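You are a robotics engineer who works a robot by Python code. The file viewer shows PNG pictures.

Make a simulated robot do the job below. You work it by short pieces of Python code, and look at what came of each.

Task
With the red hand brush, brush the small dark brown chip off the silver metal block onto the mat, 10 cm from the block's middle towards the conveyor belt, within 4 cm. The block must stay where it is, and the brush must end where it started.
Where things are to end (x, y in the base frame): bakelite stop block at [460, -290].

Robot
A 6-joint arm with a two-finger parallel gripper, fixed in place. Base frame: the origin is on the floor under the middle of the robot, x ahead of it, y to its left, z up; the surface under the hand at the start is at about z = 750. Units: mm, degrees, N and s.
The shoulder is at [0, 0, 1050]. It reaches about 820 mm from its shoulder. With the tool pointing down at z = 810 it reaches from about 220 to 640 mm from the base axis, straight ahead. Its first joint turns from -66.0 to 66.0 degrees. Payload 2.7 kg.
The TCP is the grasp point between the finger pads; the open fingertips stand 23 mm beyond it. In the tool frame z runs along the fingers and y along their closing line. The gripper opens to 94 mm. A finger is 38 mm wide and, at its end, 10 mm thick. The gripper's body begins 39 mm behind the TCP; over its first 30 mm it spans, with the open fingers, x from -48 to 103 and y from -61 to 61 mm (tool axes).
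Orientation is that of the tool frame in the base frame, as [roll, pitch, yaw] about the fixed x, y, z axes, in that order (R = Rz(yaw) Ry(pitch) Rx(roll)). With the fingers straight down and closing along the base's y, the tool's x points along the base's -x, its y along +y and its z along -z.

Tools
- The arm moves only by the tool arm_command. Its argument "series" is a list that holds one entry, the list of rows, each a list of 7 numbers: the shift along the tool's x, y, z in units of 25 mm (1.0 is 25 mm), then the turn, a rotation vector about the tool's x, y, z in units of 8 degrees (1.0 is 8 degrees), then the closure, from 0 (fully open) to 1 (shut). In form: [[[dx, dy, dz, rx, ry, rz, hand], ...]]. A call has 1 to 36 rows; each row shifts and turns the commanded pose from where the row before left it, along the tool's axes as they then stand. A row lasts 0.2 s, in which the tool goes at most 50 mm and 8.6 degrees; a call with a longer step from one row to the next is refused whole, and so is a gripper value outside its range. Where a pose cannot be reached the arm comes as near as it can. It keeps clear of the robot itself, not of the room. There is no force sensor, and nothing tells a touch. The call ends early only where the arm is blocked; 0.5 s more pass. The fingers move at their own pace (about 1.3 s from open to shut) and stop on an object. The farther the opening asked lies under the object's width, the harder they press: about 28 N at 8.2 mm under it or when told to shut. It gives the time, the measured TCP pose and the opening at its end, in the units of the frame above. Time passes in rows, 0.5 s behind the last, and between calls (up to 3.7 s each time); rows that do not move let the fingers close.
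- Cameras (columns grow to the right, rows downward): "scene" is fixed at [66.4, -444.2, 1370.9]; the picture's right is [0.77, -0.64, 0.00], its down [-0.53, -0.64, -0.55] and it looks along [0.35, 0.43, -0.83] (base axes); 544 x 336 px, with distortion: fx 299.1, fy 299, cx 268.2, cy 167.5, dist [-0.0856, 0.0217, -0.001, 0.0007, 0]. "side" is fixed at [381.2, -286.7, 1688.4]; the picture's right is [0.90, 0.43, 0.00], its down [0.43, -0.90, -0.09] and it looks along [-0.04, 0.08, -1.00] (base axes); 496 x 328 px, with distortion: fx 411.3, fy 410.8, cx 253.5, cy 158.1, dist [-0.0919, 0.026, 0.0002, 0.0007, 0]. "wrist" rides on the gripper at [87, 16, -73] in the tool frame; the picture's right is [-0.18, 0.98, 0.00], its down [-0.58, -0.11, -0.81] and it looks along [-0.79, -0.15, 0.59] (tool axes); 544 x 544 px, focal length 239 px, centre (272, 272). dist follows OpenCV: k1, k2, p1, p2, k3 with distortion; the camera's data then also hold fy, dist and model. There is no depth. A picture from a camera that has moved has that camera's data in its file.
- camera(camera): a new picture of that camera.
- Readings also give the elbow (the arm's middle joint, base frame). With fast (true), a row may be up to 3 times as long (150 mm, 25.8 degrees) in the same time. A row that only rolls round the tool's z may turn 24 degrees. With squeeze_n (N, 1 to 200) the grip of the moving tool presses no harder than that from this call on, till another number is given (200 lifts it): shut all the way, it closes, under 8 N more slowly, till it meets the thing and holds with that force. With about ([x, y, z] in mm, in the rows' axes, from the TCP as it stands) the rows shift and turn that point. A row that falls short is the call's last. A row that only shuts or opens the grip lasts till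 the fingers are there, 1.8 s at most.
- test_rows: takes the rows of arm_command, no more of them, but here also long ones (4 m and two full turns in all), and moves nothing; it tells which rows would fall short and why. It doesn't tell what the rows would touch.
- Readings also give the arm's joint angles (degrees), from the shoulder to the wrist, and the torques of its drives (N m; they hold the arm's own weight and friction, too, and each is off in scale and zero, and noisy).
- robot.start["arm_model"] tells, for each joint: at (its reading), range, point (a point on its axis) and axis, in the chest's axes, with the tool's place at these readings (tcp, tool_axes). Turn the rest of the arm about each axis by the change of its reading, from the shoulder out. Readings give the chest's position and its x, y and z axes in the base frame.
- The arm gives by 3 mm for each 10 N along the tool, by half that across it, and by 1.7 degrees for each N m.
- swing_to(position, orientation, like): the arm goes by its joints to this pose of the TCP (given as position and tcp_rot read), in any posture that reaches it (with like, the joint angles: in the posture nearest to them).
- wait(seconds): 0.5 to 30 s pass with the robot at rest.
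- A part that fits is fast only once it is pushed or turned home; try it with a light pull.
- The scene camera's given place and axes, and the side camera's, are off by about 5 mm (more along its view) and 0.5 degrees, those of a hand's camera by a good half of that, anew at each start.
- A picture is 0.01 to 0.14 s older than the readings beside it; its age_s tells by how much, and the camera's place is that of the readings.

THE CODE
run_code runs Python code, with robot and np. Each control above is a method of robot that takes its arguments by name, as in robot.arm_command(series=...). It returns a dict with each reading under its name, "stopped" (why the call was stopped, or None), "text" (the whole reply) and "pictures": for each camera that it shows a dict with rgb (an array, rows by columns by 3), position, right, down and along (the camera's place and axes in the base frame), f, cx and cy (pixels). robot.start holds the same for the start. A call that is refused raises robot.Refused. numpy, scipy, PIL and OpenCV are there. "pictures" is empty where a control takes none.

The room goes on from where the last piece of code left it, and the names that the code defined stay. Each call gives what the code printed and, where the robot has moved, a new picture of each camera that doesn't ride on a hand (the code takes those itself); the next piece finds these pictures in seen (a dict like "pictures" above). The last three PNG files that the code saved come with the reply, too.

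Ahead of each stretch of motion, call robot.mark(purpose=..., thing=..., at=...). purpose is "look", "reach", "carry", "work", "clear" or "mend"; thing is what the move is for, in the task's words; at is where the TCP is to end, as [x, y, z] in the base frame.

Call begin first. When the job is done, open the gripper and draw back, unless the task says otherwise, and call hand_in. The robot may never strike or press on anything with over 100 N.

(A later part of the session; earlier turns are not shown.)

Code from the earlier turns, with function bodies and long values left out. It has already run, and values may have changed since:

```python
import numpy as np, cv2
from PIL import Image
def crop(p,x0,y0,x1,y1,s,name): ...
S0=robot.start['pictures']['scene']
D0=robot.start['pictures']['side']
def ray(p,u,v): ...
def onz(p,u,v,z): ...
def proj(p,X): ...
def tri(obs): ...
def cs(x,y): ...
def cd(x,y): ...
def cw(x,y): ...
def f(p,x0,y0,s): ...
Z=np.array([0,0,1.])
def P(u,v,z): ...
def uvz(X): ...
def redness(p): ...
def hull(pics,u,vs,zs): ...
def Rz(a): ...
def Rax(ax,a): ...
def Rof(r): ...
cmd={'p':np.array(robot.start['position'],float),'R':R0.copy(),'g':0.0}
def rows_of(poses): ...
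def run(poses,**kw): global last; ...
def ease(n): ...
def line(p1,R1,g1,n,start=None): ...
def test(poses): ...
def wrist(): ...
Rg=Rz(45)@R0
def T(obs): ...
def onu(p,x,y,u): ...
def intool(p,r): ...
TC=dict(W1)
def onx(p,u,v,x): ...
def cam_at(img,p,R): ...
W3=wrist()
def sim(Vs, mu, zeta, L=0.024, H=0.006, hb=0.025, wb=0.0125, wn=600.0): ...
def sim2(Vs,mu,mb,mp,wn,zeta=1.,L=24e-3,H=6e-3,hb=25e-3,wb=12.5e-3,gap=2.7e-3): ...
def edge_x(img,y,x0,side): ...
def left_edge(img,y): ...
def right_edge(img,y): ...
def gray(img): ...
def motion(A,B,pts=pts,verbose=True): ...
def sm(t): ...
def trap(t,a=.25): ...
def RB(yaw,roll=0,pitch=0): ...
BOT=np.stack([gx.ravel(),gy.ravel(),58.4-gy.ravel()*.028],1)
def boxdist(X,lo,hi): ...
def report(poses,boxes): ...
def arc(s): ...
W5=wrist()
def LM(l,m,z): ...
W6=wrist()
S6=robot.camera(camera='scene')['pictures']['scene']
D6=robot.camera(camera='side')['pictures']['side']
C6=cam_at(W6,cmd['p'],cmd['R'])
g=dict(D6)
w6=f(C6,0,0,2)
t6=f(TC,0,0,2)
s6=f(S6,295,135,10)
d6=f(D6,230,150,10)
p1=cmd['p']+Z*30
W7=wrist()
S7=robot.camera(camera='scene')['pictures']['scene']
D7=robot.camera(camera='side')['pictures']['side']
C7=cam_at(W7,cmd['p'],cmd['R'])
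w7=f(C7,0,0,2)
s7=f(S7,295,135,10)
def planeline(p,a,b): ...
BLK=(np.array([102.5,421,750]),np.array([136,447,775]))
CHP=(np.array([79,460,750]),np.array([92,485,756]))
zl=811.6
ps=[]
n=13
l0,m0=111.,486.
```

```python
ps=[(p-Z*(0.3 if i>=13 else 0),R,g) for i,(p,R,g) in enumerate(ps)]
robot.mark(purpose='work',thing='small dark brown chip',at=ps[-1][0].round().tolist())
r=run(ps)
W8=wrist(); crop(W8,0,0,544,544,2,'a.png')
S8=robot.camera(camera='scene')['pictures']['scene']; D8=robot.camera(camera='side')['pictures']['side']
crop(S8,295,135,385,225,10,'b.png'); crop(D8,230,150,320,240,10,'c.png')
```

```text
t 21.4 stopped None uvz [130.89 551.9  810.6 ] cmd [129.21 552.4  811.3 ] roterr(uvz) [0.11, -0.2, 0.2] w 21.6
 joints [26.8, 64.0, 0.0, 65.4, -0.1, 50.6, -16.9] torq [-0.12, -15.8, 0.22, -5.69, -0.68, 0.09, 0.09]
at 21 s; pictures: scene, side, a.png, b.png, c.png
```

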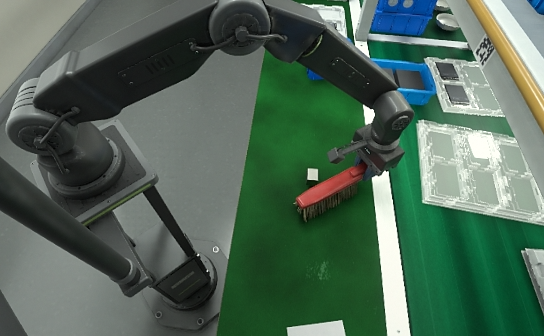

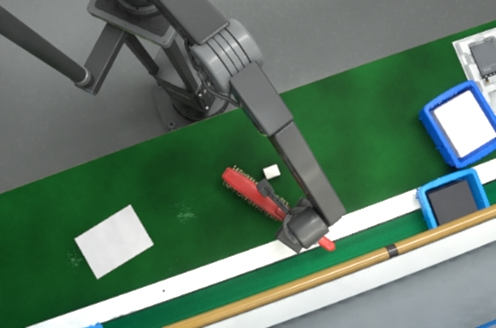

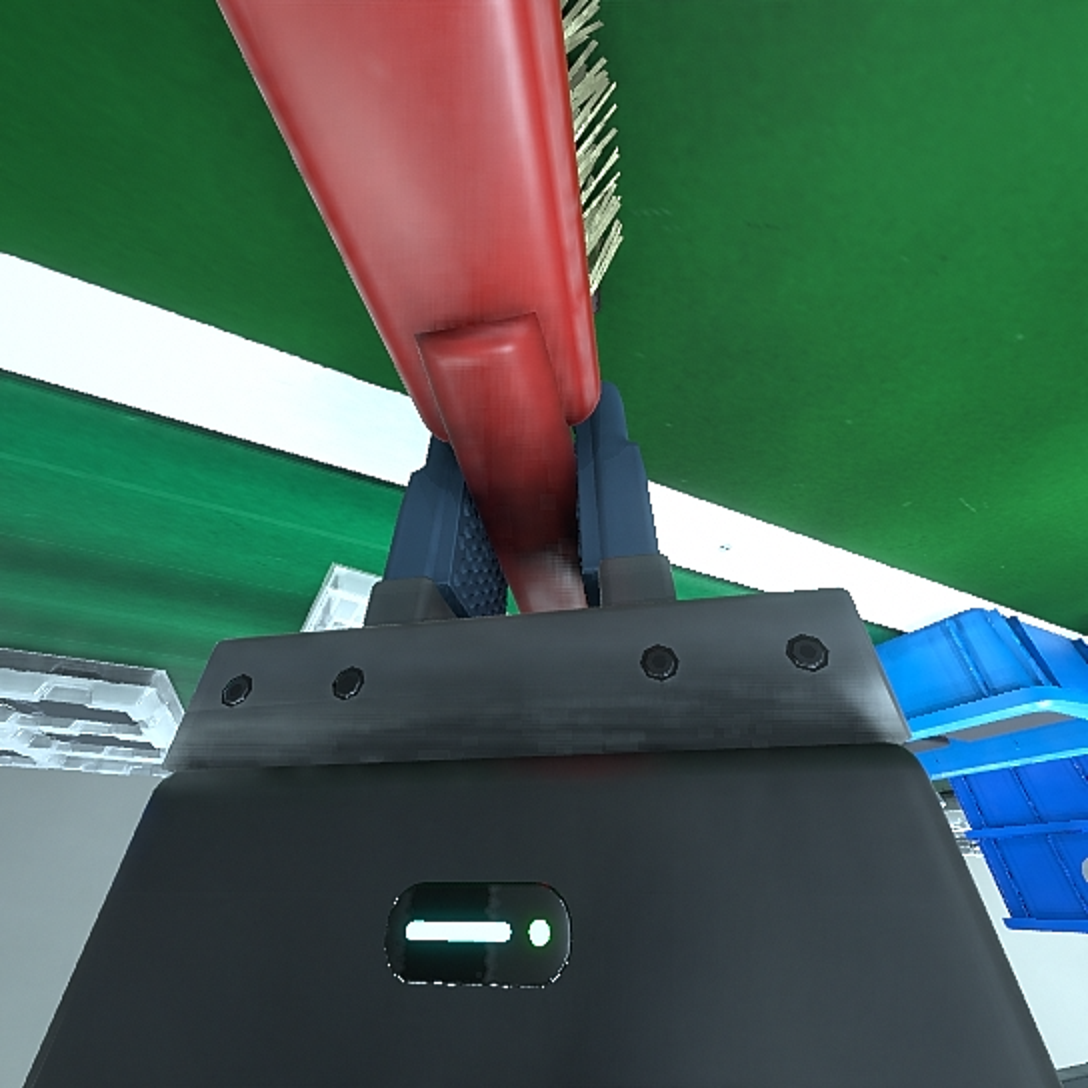

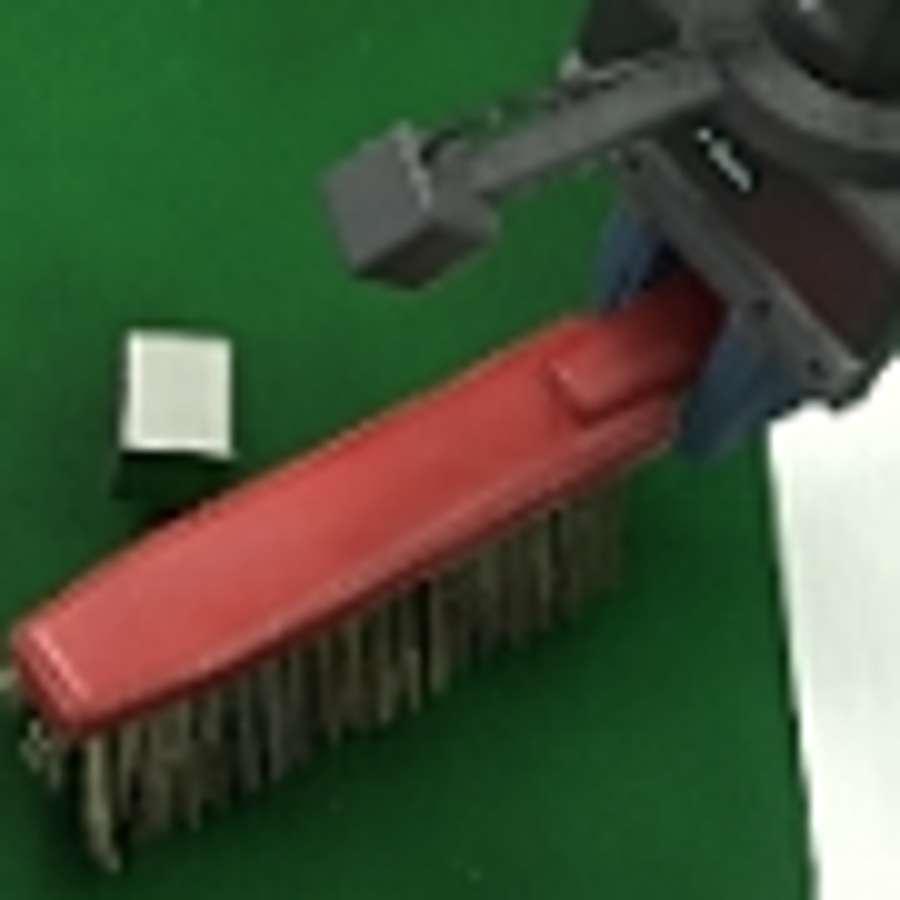

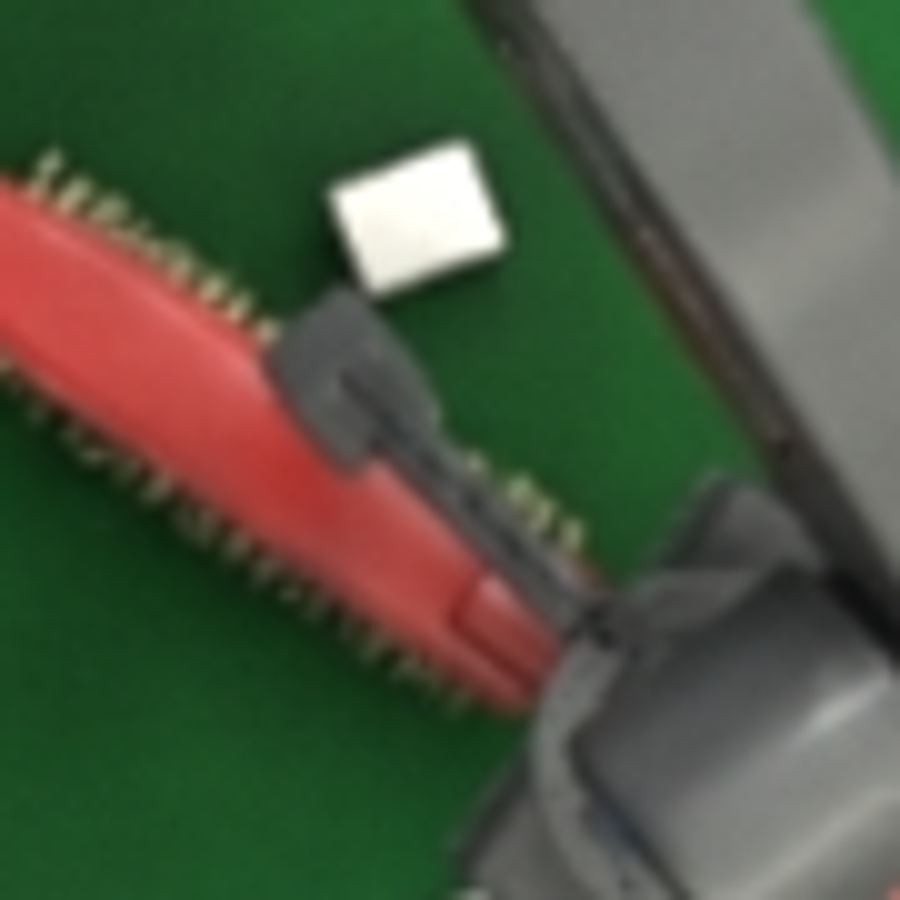

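```python
C8=cam_at(W8,cmd['p'],cmd['R'])
im=np.hstack([W7['rgb'][115:185,275:325],W8['rgb'][115:185,275:325]])
im=(255*(im/255.)**.6).astype(np.uint8)
Image.fromarray(im).resize((1200,840),Image.BICUBIC).save('a.png')
print(onz(C8,298.5,152,756),onz(TC,298.5,152,55))
_=motion(W7,W8)
```

```text
[ 465.07 -278.1   756.  ] [20.47 17.88 55.  ]
flow [[0.029999999329447746, 0.03999999910593033], [0.17000000178813934, -0.05999999865889549], [0.5, -0.4699999988079071], [0.36000001430511475, -0.20000000298023224], [0.28999999165534973, -0.20999999344348907], [0.23999999463558197, -0.09000000357627869], [0.27000001072883606, -0.2199999988079071], [-0.09000000357627869, 0.6299999952316284], [0.36000001430511475, -0.6899999976158142], [2.2799999713897705, -2.859999895095825]]
left [np.float64(0.15), np.float64(0.12), np.float64(0.16), np.float64(0.23), np.float64(0.56), np.float64(0.38), np.float64(0.15)]
right [np.float64(0.18), np.float64(0.16), np.float64(-0.12), np.float64(-0.14), np.float64(-0.05), np.float64(0.61), np.float64(-0.01)]
at 21 s; pictures: a.png
```

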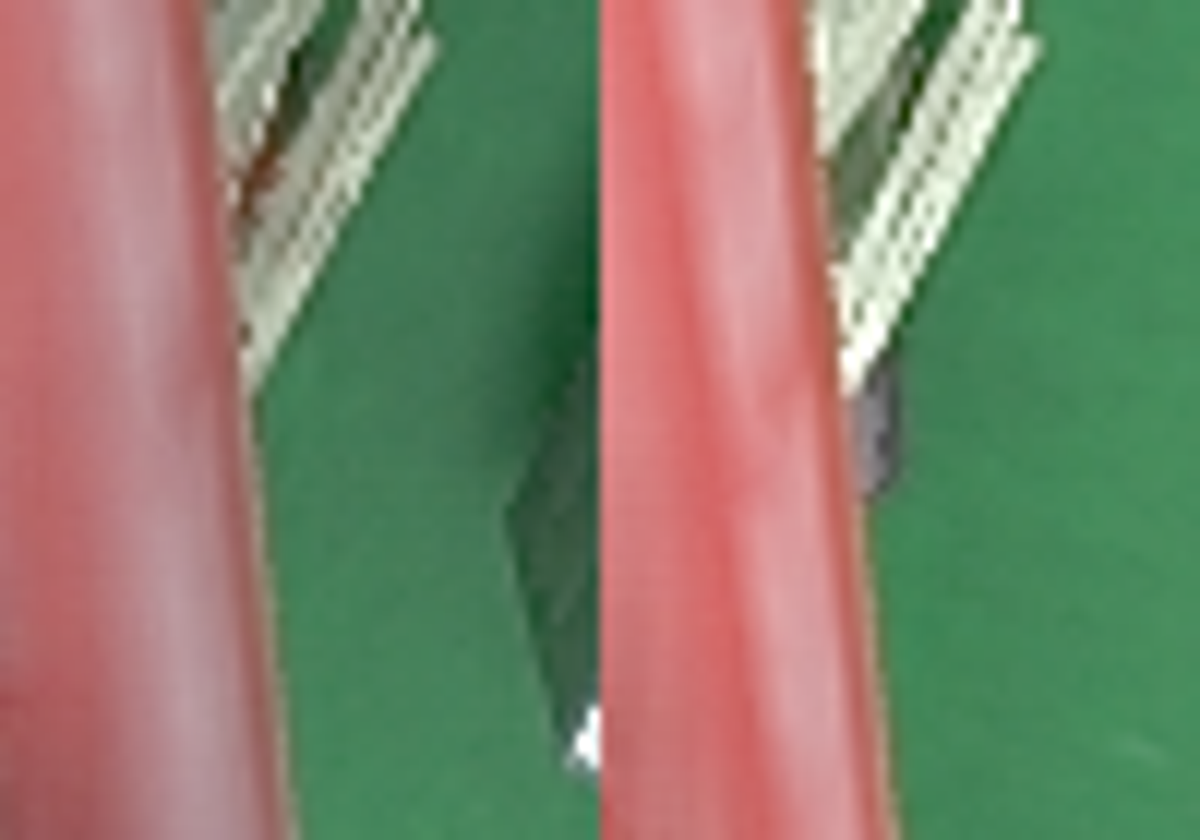

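```python
p0=cmd['p'].copy(); ph=P(25,462,809.2); n=12; ps=[]
for t in np.arange(1,n+1)/n:
    s=sm(t/.88); y=float(trap((t-.04)/.86,.2))
    p=p0+(ph-p0)*s; p[2]=p0[2]+24*sm(t/.3)-(p0[2]+24-ph[2])*sm((t-.66)/.34)
    ps.append((p,RB(-55+55*y,0),1.0))
CHP=(np.array([104,514,750]),np.array([133,540,756]))
report(ps,[BLK,CHP]); test(ps)
robot.mark(purpose='carry',thing='red hand brush',at=ph.round().tolist())
r=run(ps)
W9=wrist(); crop(W9,0,0,544,544,2,'a.png')
S9=robot.camera(camera='scene')['pictures']['scene']; D9=robot.camera(camera='side')['pictures']['side']
crop(S9,270,140,390,320,6,'b.png'); crop(D9,140,140,310,260,7,'c.png')
_=motion(W3,W9)
```

```text
[126.6 550.1 815.8] low 757.2 [np.float64(13.2), np.float64(1.2)]
[119.4 543.9 825.3] low 766.7 [np.float64(20.4), np.float64(10.7)]
[108.8 534.7 833.5] low 774.9 [np.float64(30.5), np.float64(21.0)]
[ 95.7 523.3 835.3] low 776.7 [np.float64(37.1), np.float64(34.6)]
[ 81.2 510.8 835.3] low 776.7 [np.float64(40.1), np.float64(52.3)]
[ 66.5 498.  835.3] low 776.7 [np.float64(51.3), np.float64(70.8)]
[ 52.5 485.9 835.3] low 776.7 [np.float64(67.2), np.float64(87.2)]
[ 40.4 475.4 835.3] low 776.7 [np.float64(83.0), np.float64(99.3)]
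[ 31.2 467.3 830.8] low 772.2 [np.float64(95.8), np.float64(105.8)]
[ 25.8 462.7 821.9] low 763.3 [np.float64(103.2), np.float64(108.7)]
[ 25.  462.  813.1] low 754.5 [np.float64(104.5), np.float64(108.9)]
[ 25.  462.  809.2] low 750.6 [np.float64(104.5), np.float64(108.9)]
max step 19.5 6.7 n 12
every row is in reach
t 24.2 stopped None uvz [ 26.09 460.26 810.  ] cmd [ 25.  462.  809.2] roterr(uvz) [0.2, 0.2, -0.1] w 21.6
 joints [35.8, 49.7, 0.0, 97.4, 0.2, 33.1, -80.9] torq [-0.22, -13.48, 0.1, -4.66, -0.7, 0.0, 0.09]
flow [[-3.0, 0.47999998927116394], [-3.299999952316284, 0.6299999952316284], [-3.369999885559082, 0.550000011920929], [-3.490000009536743, 0.9599999785423279], [-2.880000114440918, 0.07000000029802322], [-2.8399999141693115, 0.2199999988079071], [-2.7100000381469727, 0.44999998807907104], [-0.1899999976158142, -0.23000000417232513], [-0.03999999910593033, -0.009999999776482582], [-0.7599999904632568, -0.09000000357627869]]
left [np.float64(-0.11), np.float64(0.18), np.float64(-0.0), np.float64(-0.16), np.float64(-0.22), np.float64(-0.04), np.float64(0.01)]
right [np.float64(0.07), np.float64(-0.21), np.float64(-0.35), np.float64(-0.08), np.float64(-0.33), np.float64(-0.17), np.float64(-0.05)]
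at 24 s; pictures: scene, side, a.png, b.png, c.png
```

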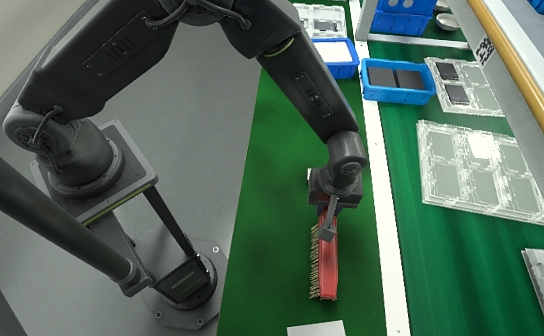

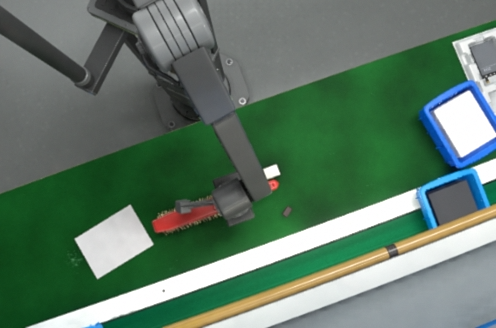

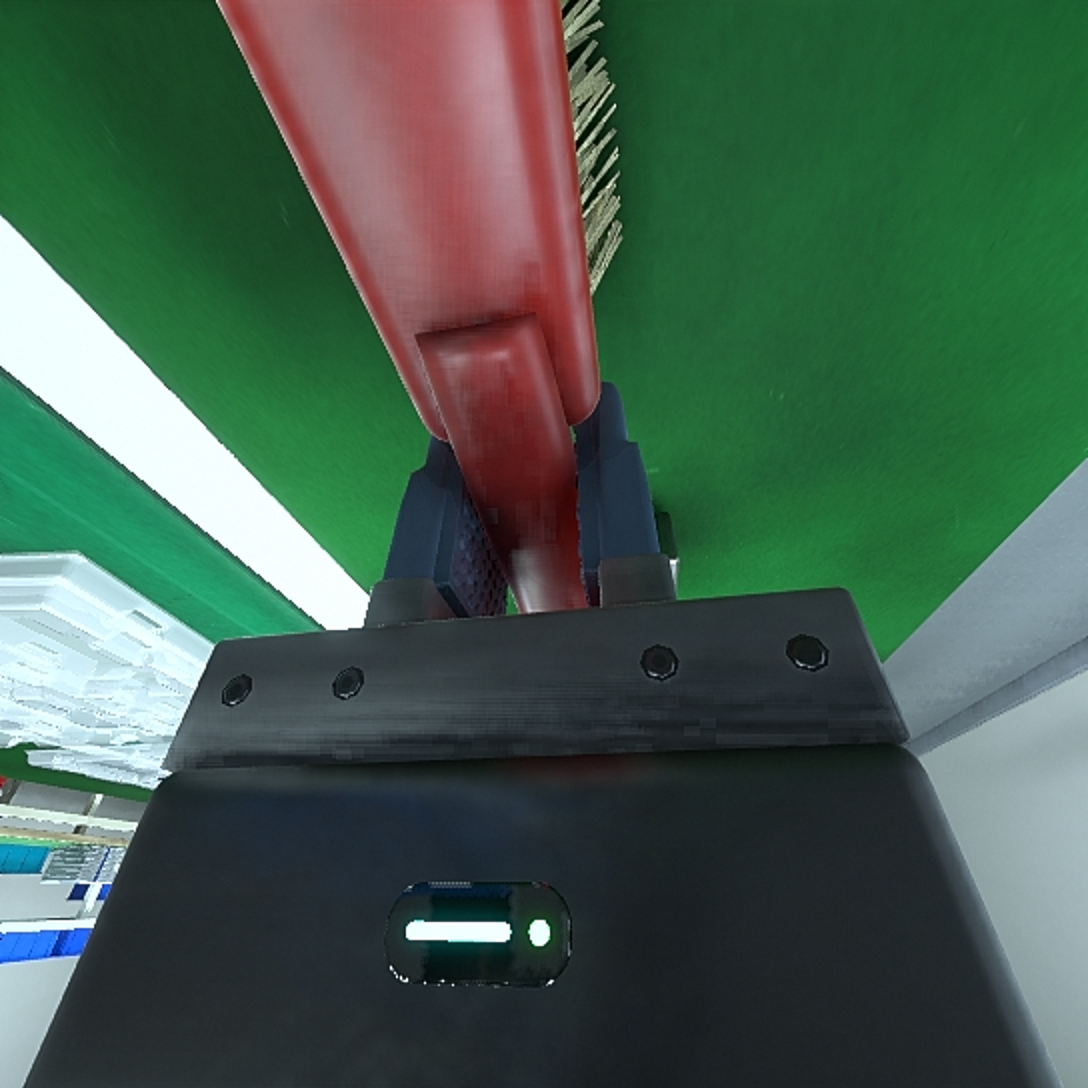

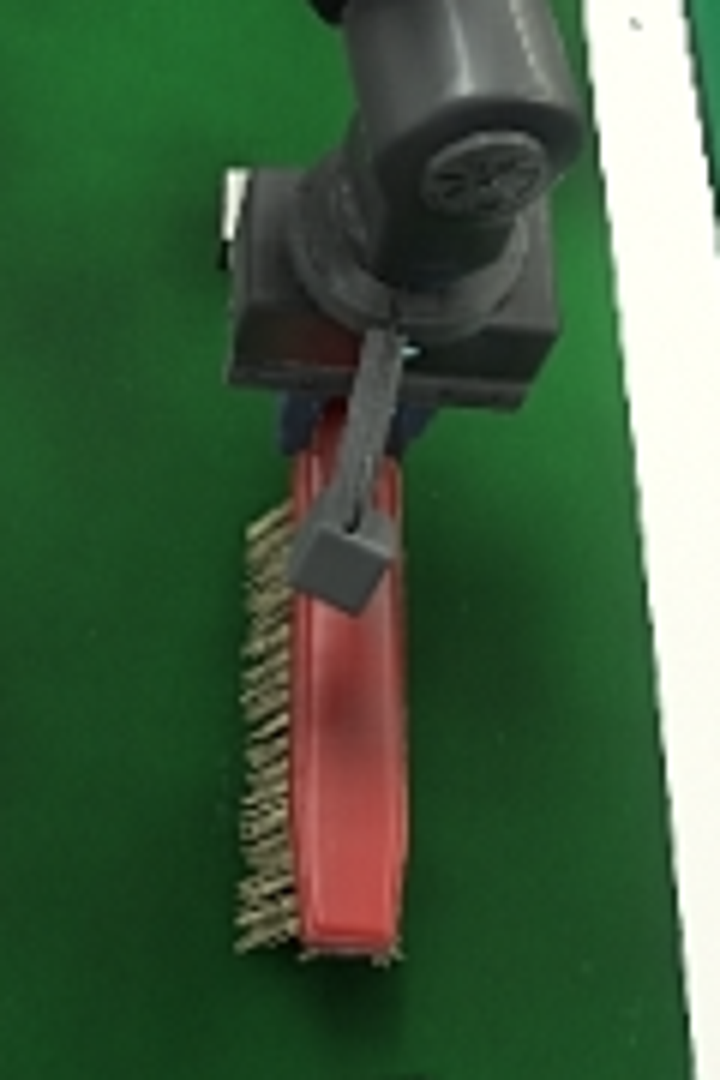

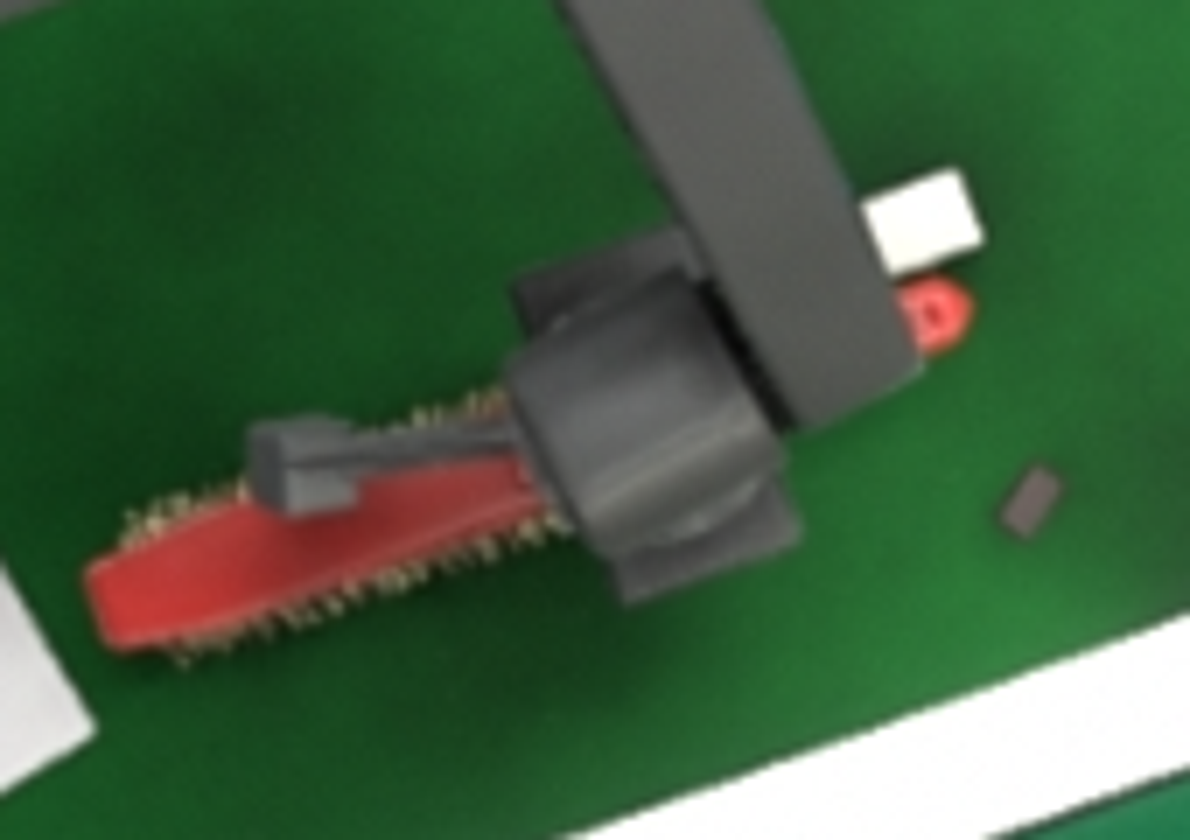

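```python
print('chip',onz(D9,*cd(1031,503)[1:],756))
pr=P(25,462,808.7); pu=P(25,450,930)
ps=[(pr,Rg,0.5)]*4+line(pu,Rg,0.0,7,start=(pr,Rg,0.4))
robot.mark(purpose='clear',thing='red hand brush',at=pu.round().tolist())
r=run(ps)
WA=wrist(); crop(WA,0,0,544,544,2,'a.png')
SA=robot.camera(camera='scene')['pictures']['scene']; DA=robot.camera(camera='side')['pictures']['side']
im=np.hstack([S0['rgb'][140:320,270:390],SA['rgb'][140:320,270:390]]); Image.fromarray(im).resize((1200,900),Image.BICUBIC).save('b.png')
im=np.vstack([D0['rgb'][140:260,140:310],DA['rgb'][140:260,140:310]]); Image.fromarray(im).resize((850,1200),Image.BICUBIC).save('c.png')
```

```text
chip [ 463.76 -285.25  756.  ]
t 27.4 stopped None uvz [ 25.31 449.72 929.7 ] cmd [ 25. 450. 930.] roterr(uvz) [-0.0, 0.2, -0.2] w 92.5
 joints [35.7, 32.8, 0.0, 101.1, 0.1, 46.1, -80.6] torq [0.18, -10.94, 0.13, -5.18, -0.55, 0.02, 0.04]
at 27 s; pictures: scene, side, a.png, b.png, c.png
```

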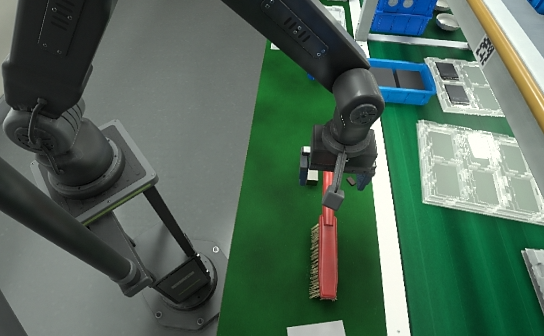

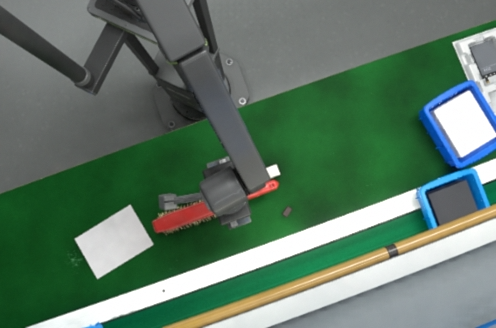

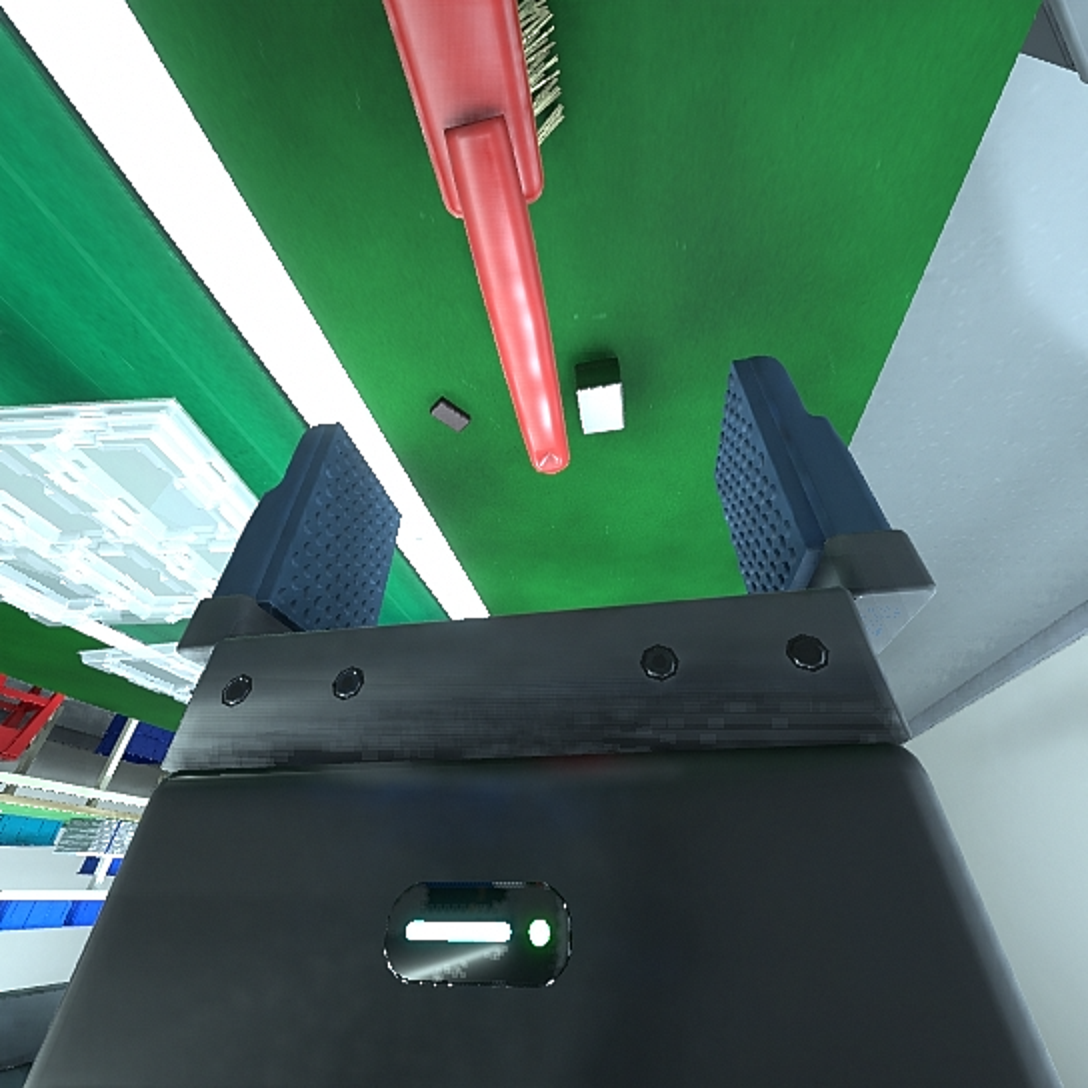

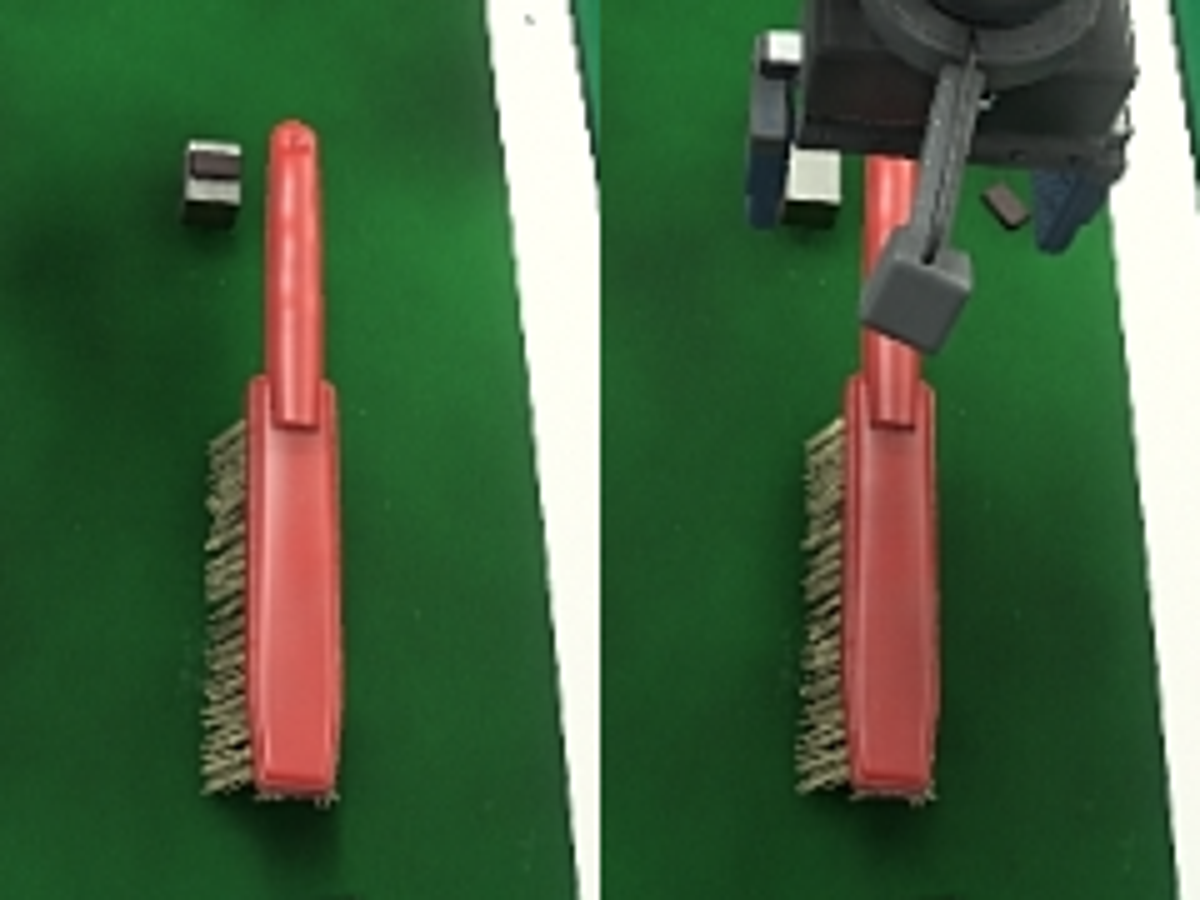

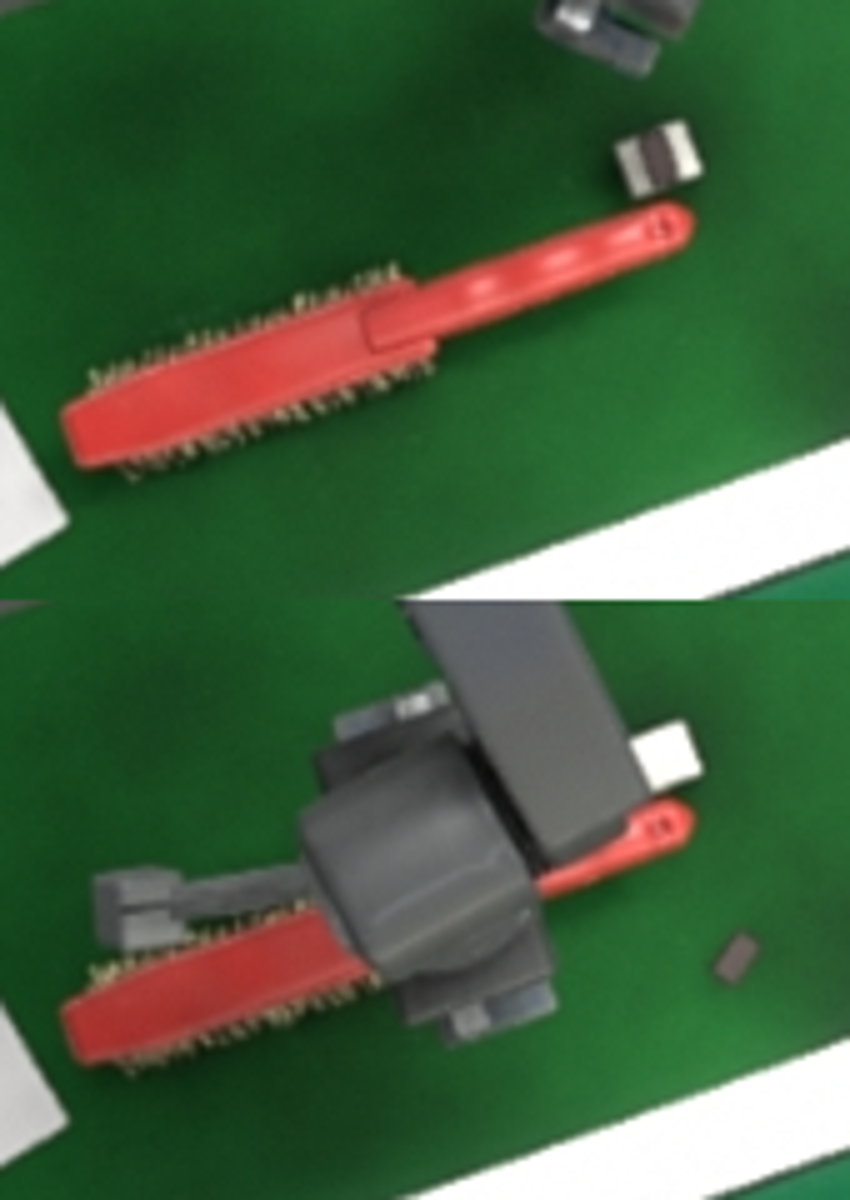

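```python
X,e=tri([f(WA,0,0,2)(450,416),f(SA,270,140,5)(406,205),f(DA,140,140,5)(736,358)])
print(X,e,'off target',np.linalg.norm(X[:2]-[460,-290]),'from block',np.linalg.norm(X[:2]-[390.5,-221.5]))
print('hole now',tri([f(WA,0,0,2)(549,461),f(DA,140,140,5)(660,226)]))
```

```text
[ 463.8 -284.8  747.2] [1.4, 1.8, 0.4] off target 6.440496875241845 from block 96.84926432348365
hole now (array([ 405.1, -248.4,  820. ]), [0.3, 0.3])
at 27 s; pictures: none, as the robot has not moved
```

Request:
hand_in()

```text
Handed in.
```

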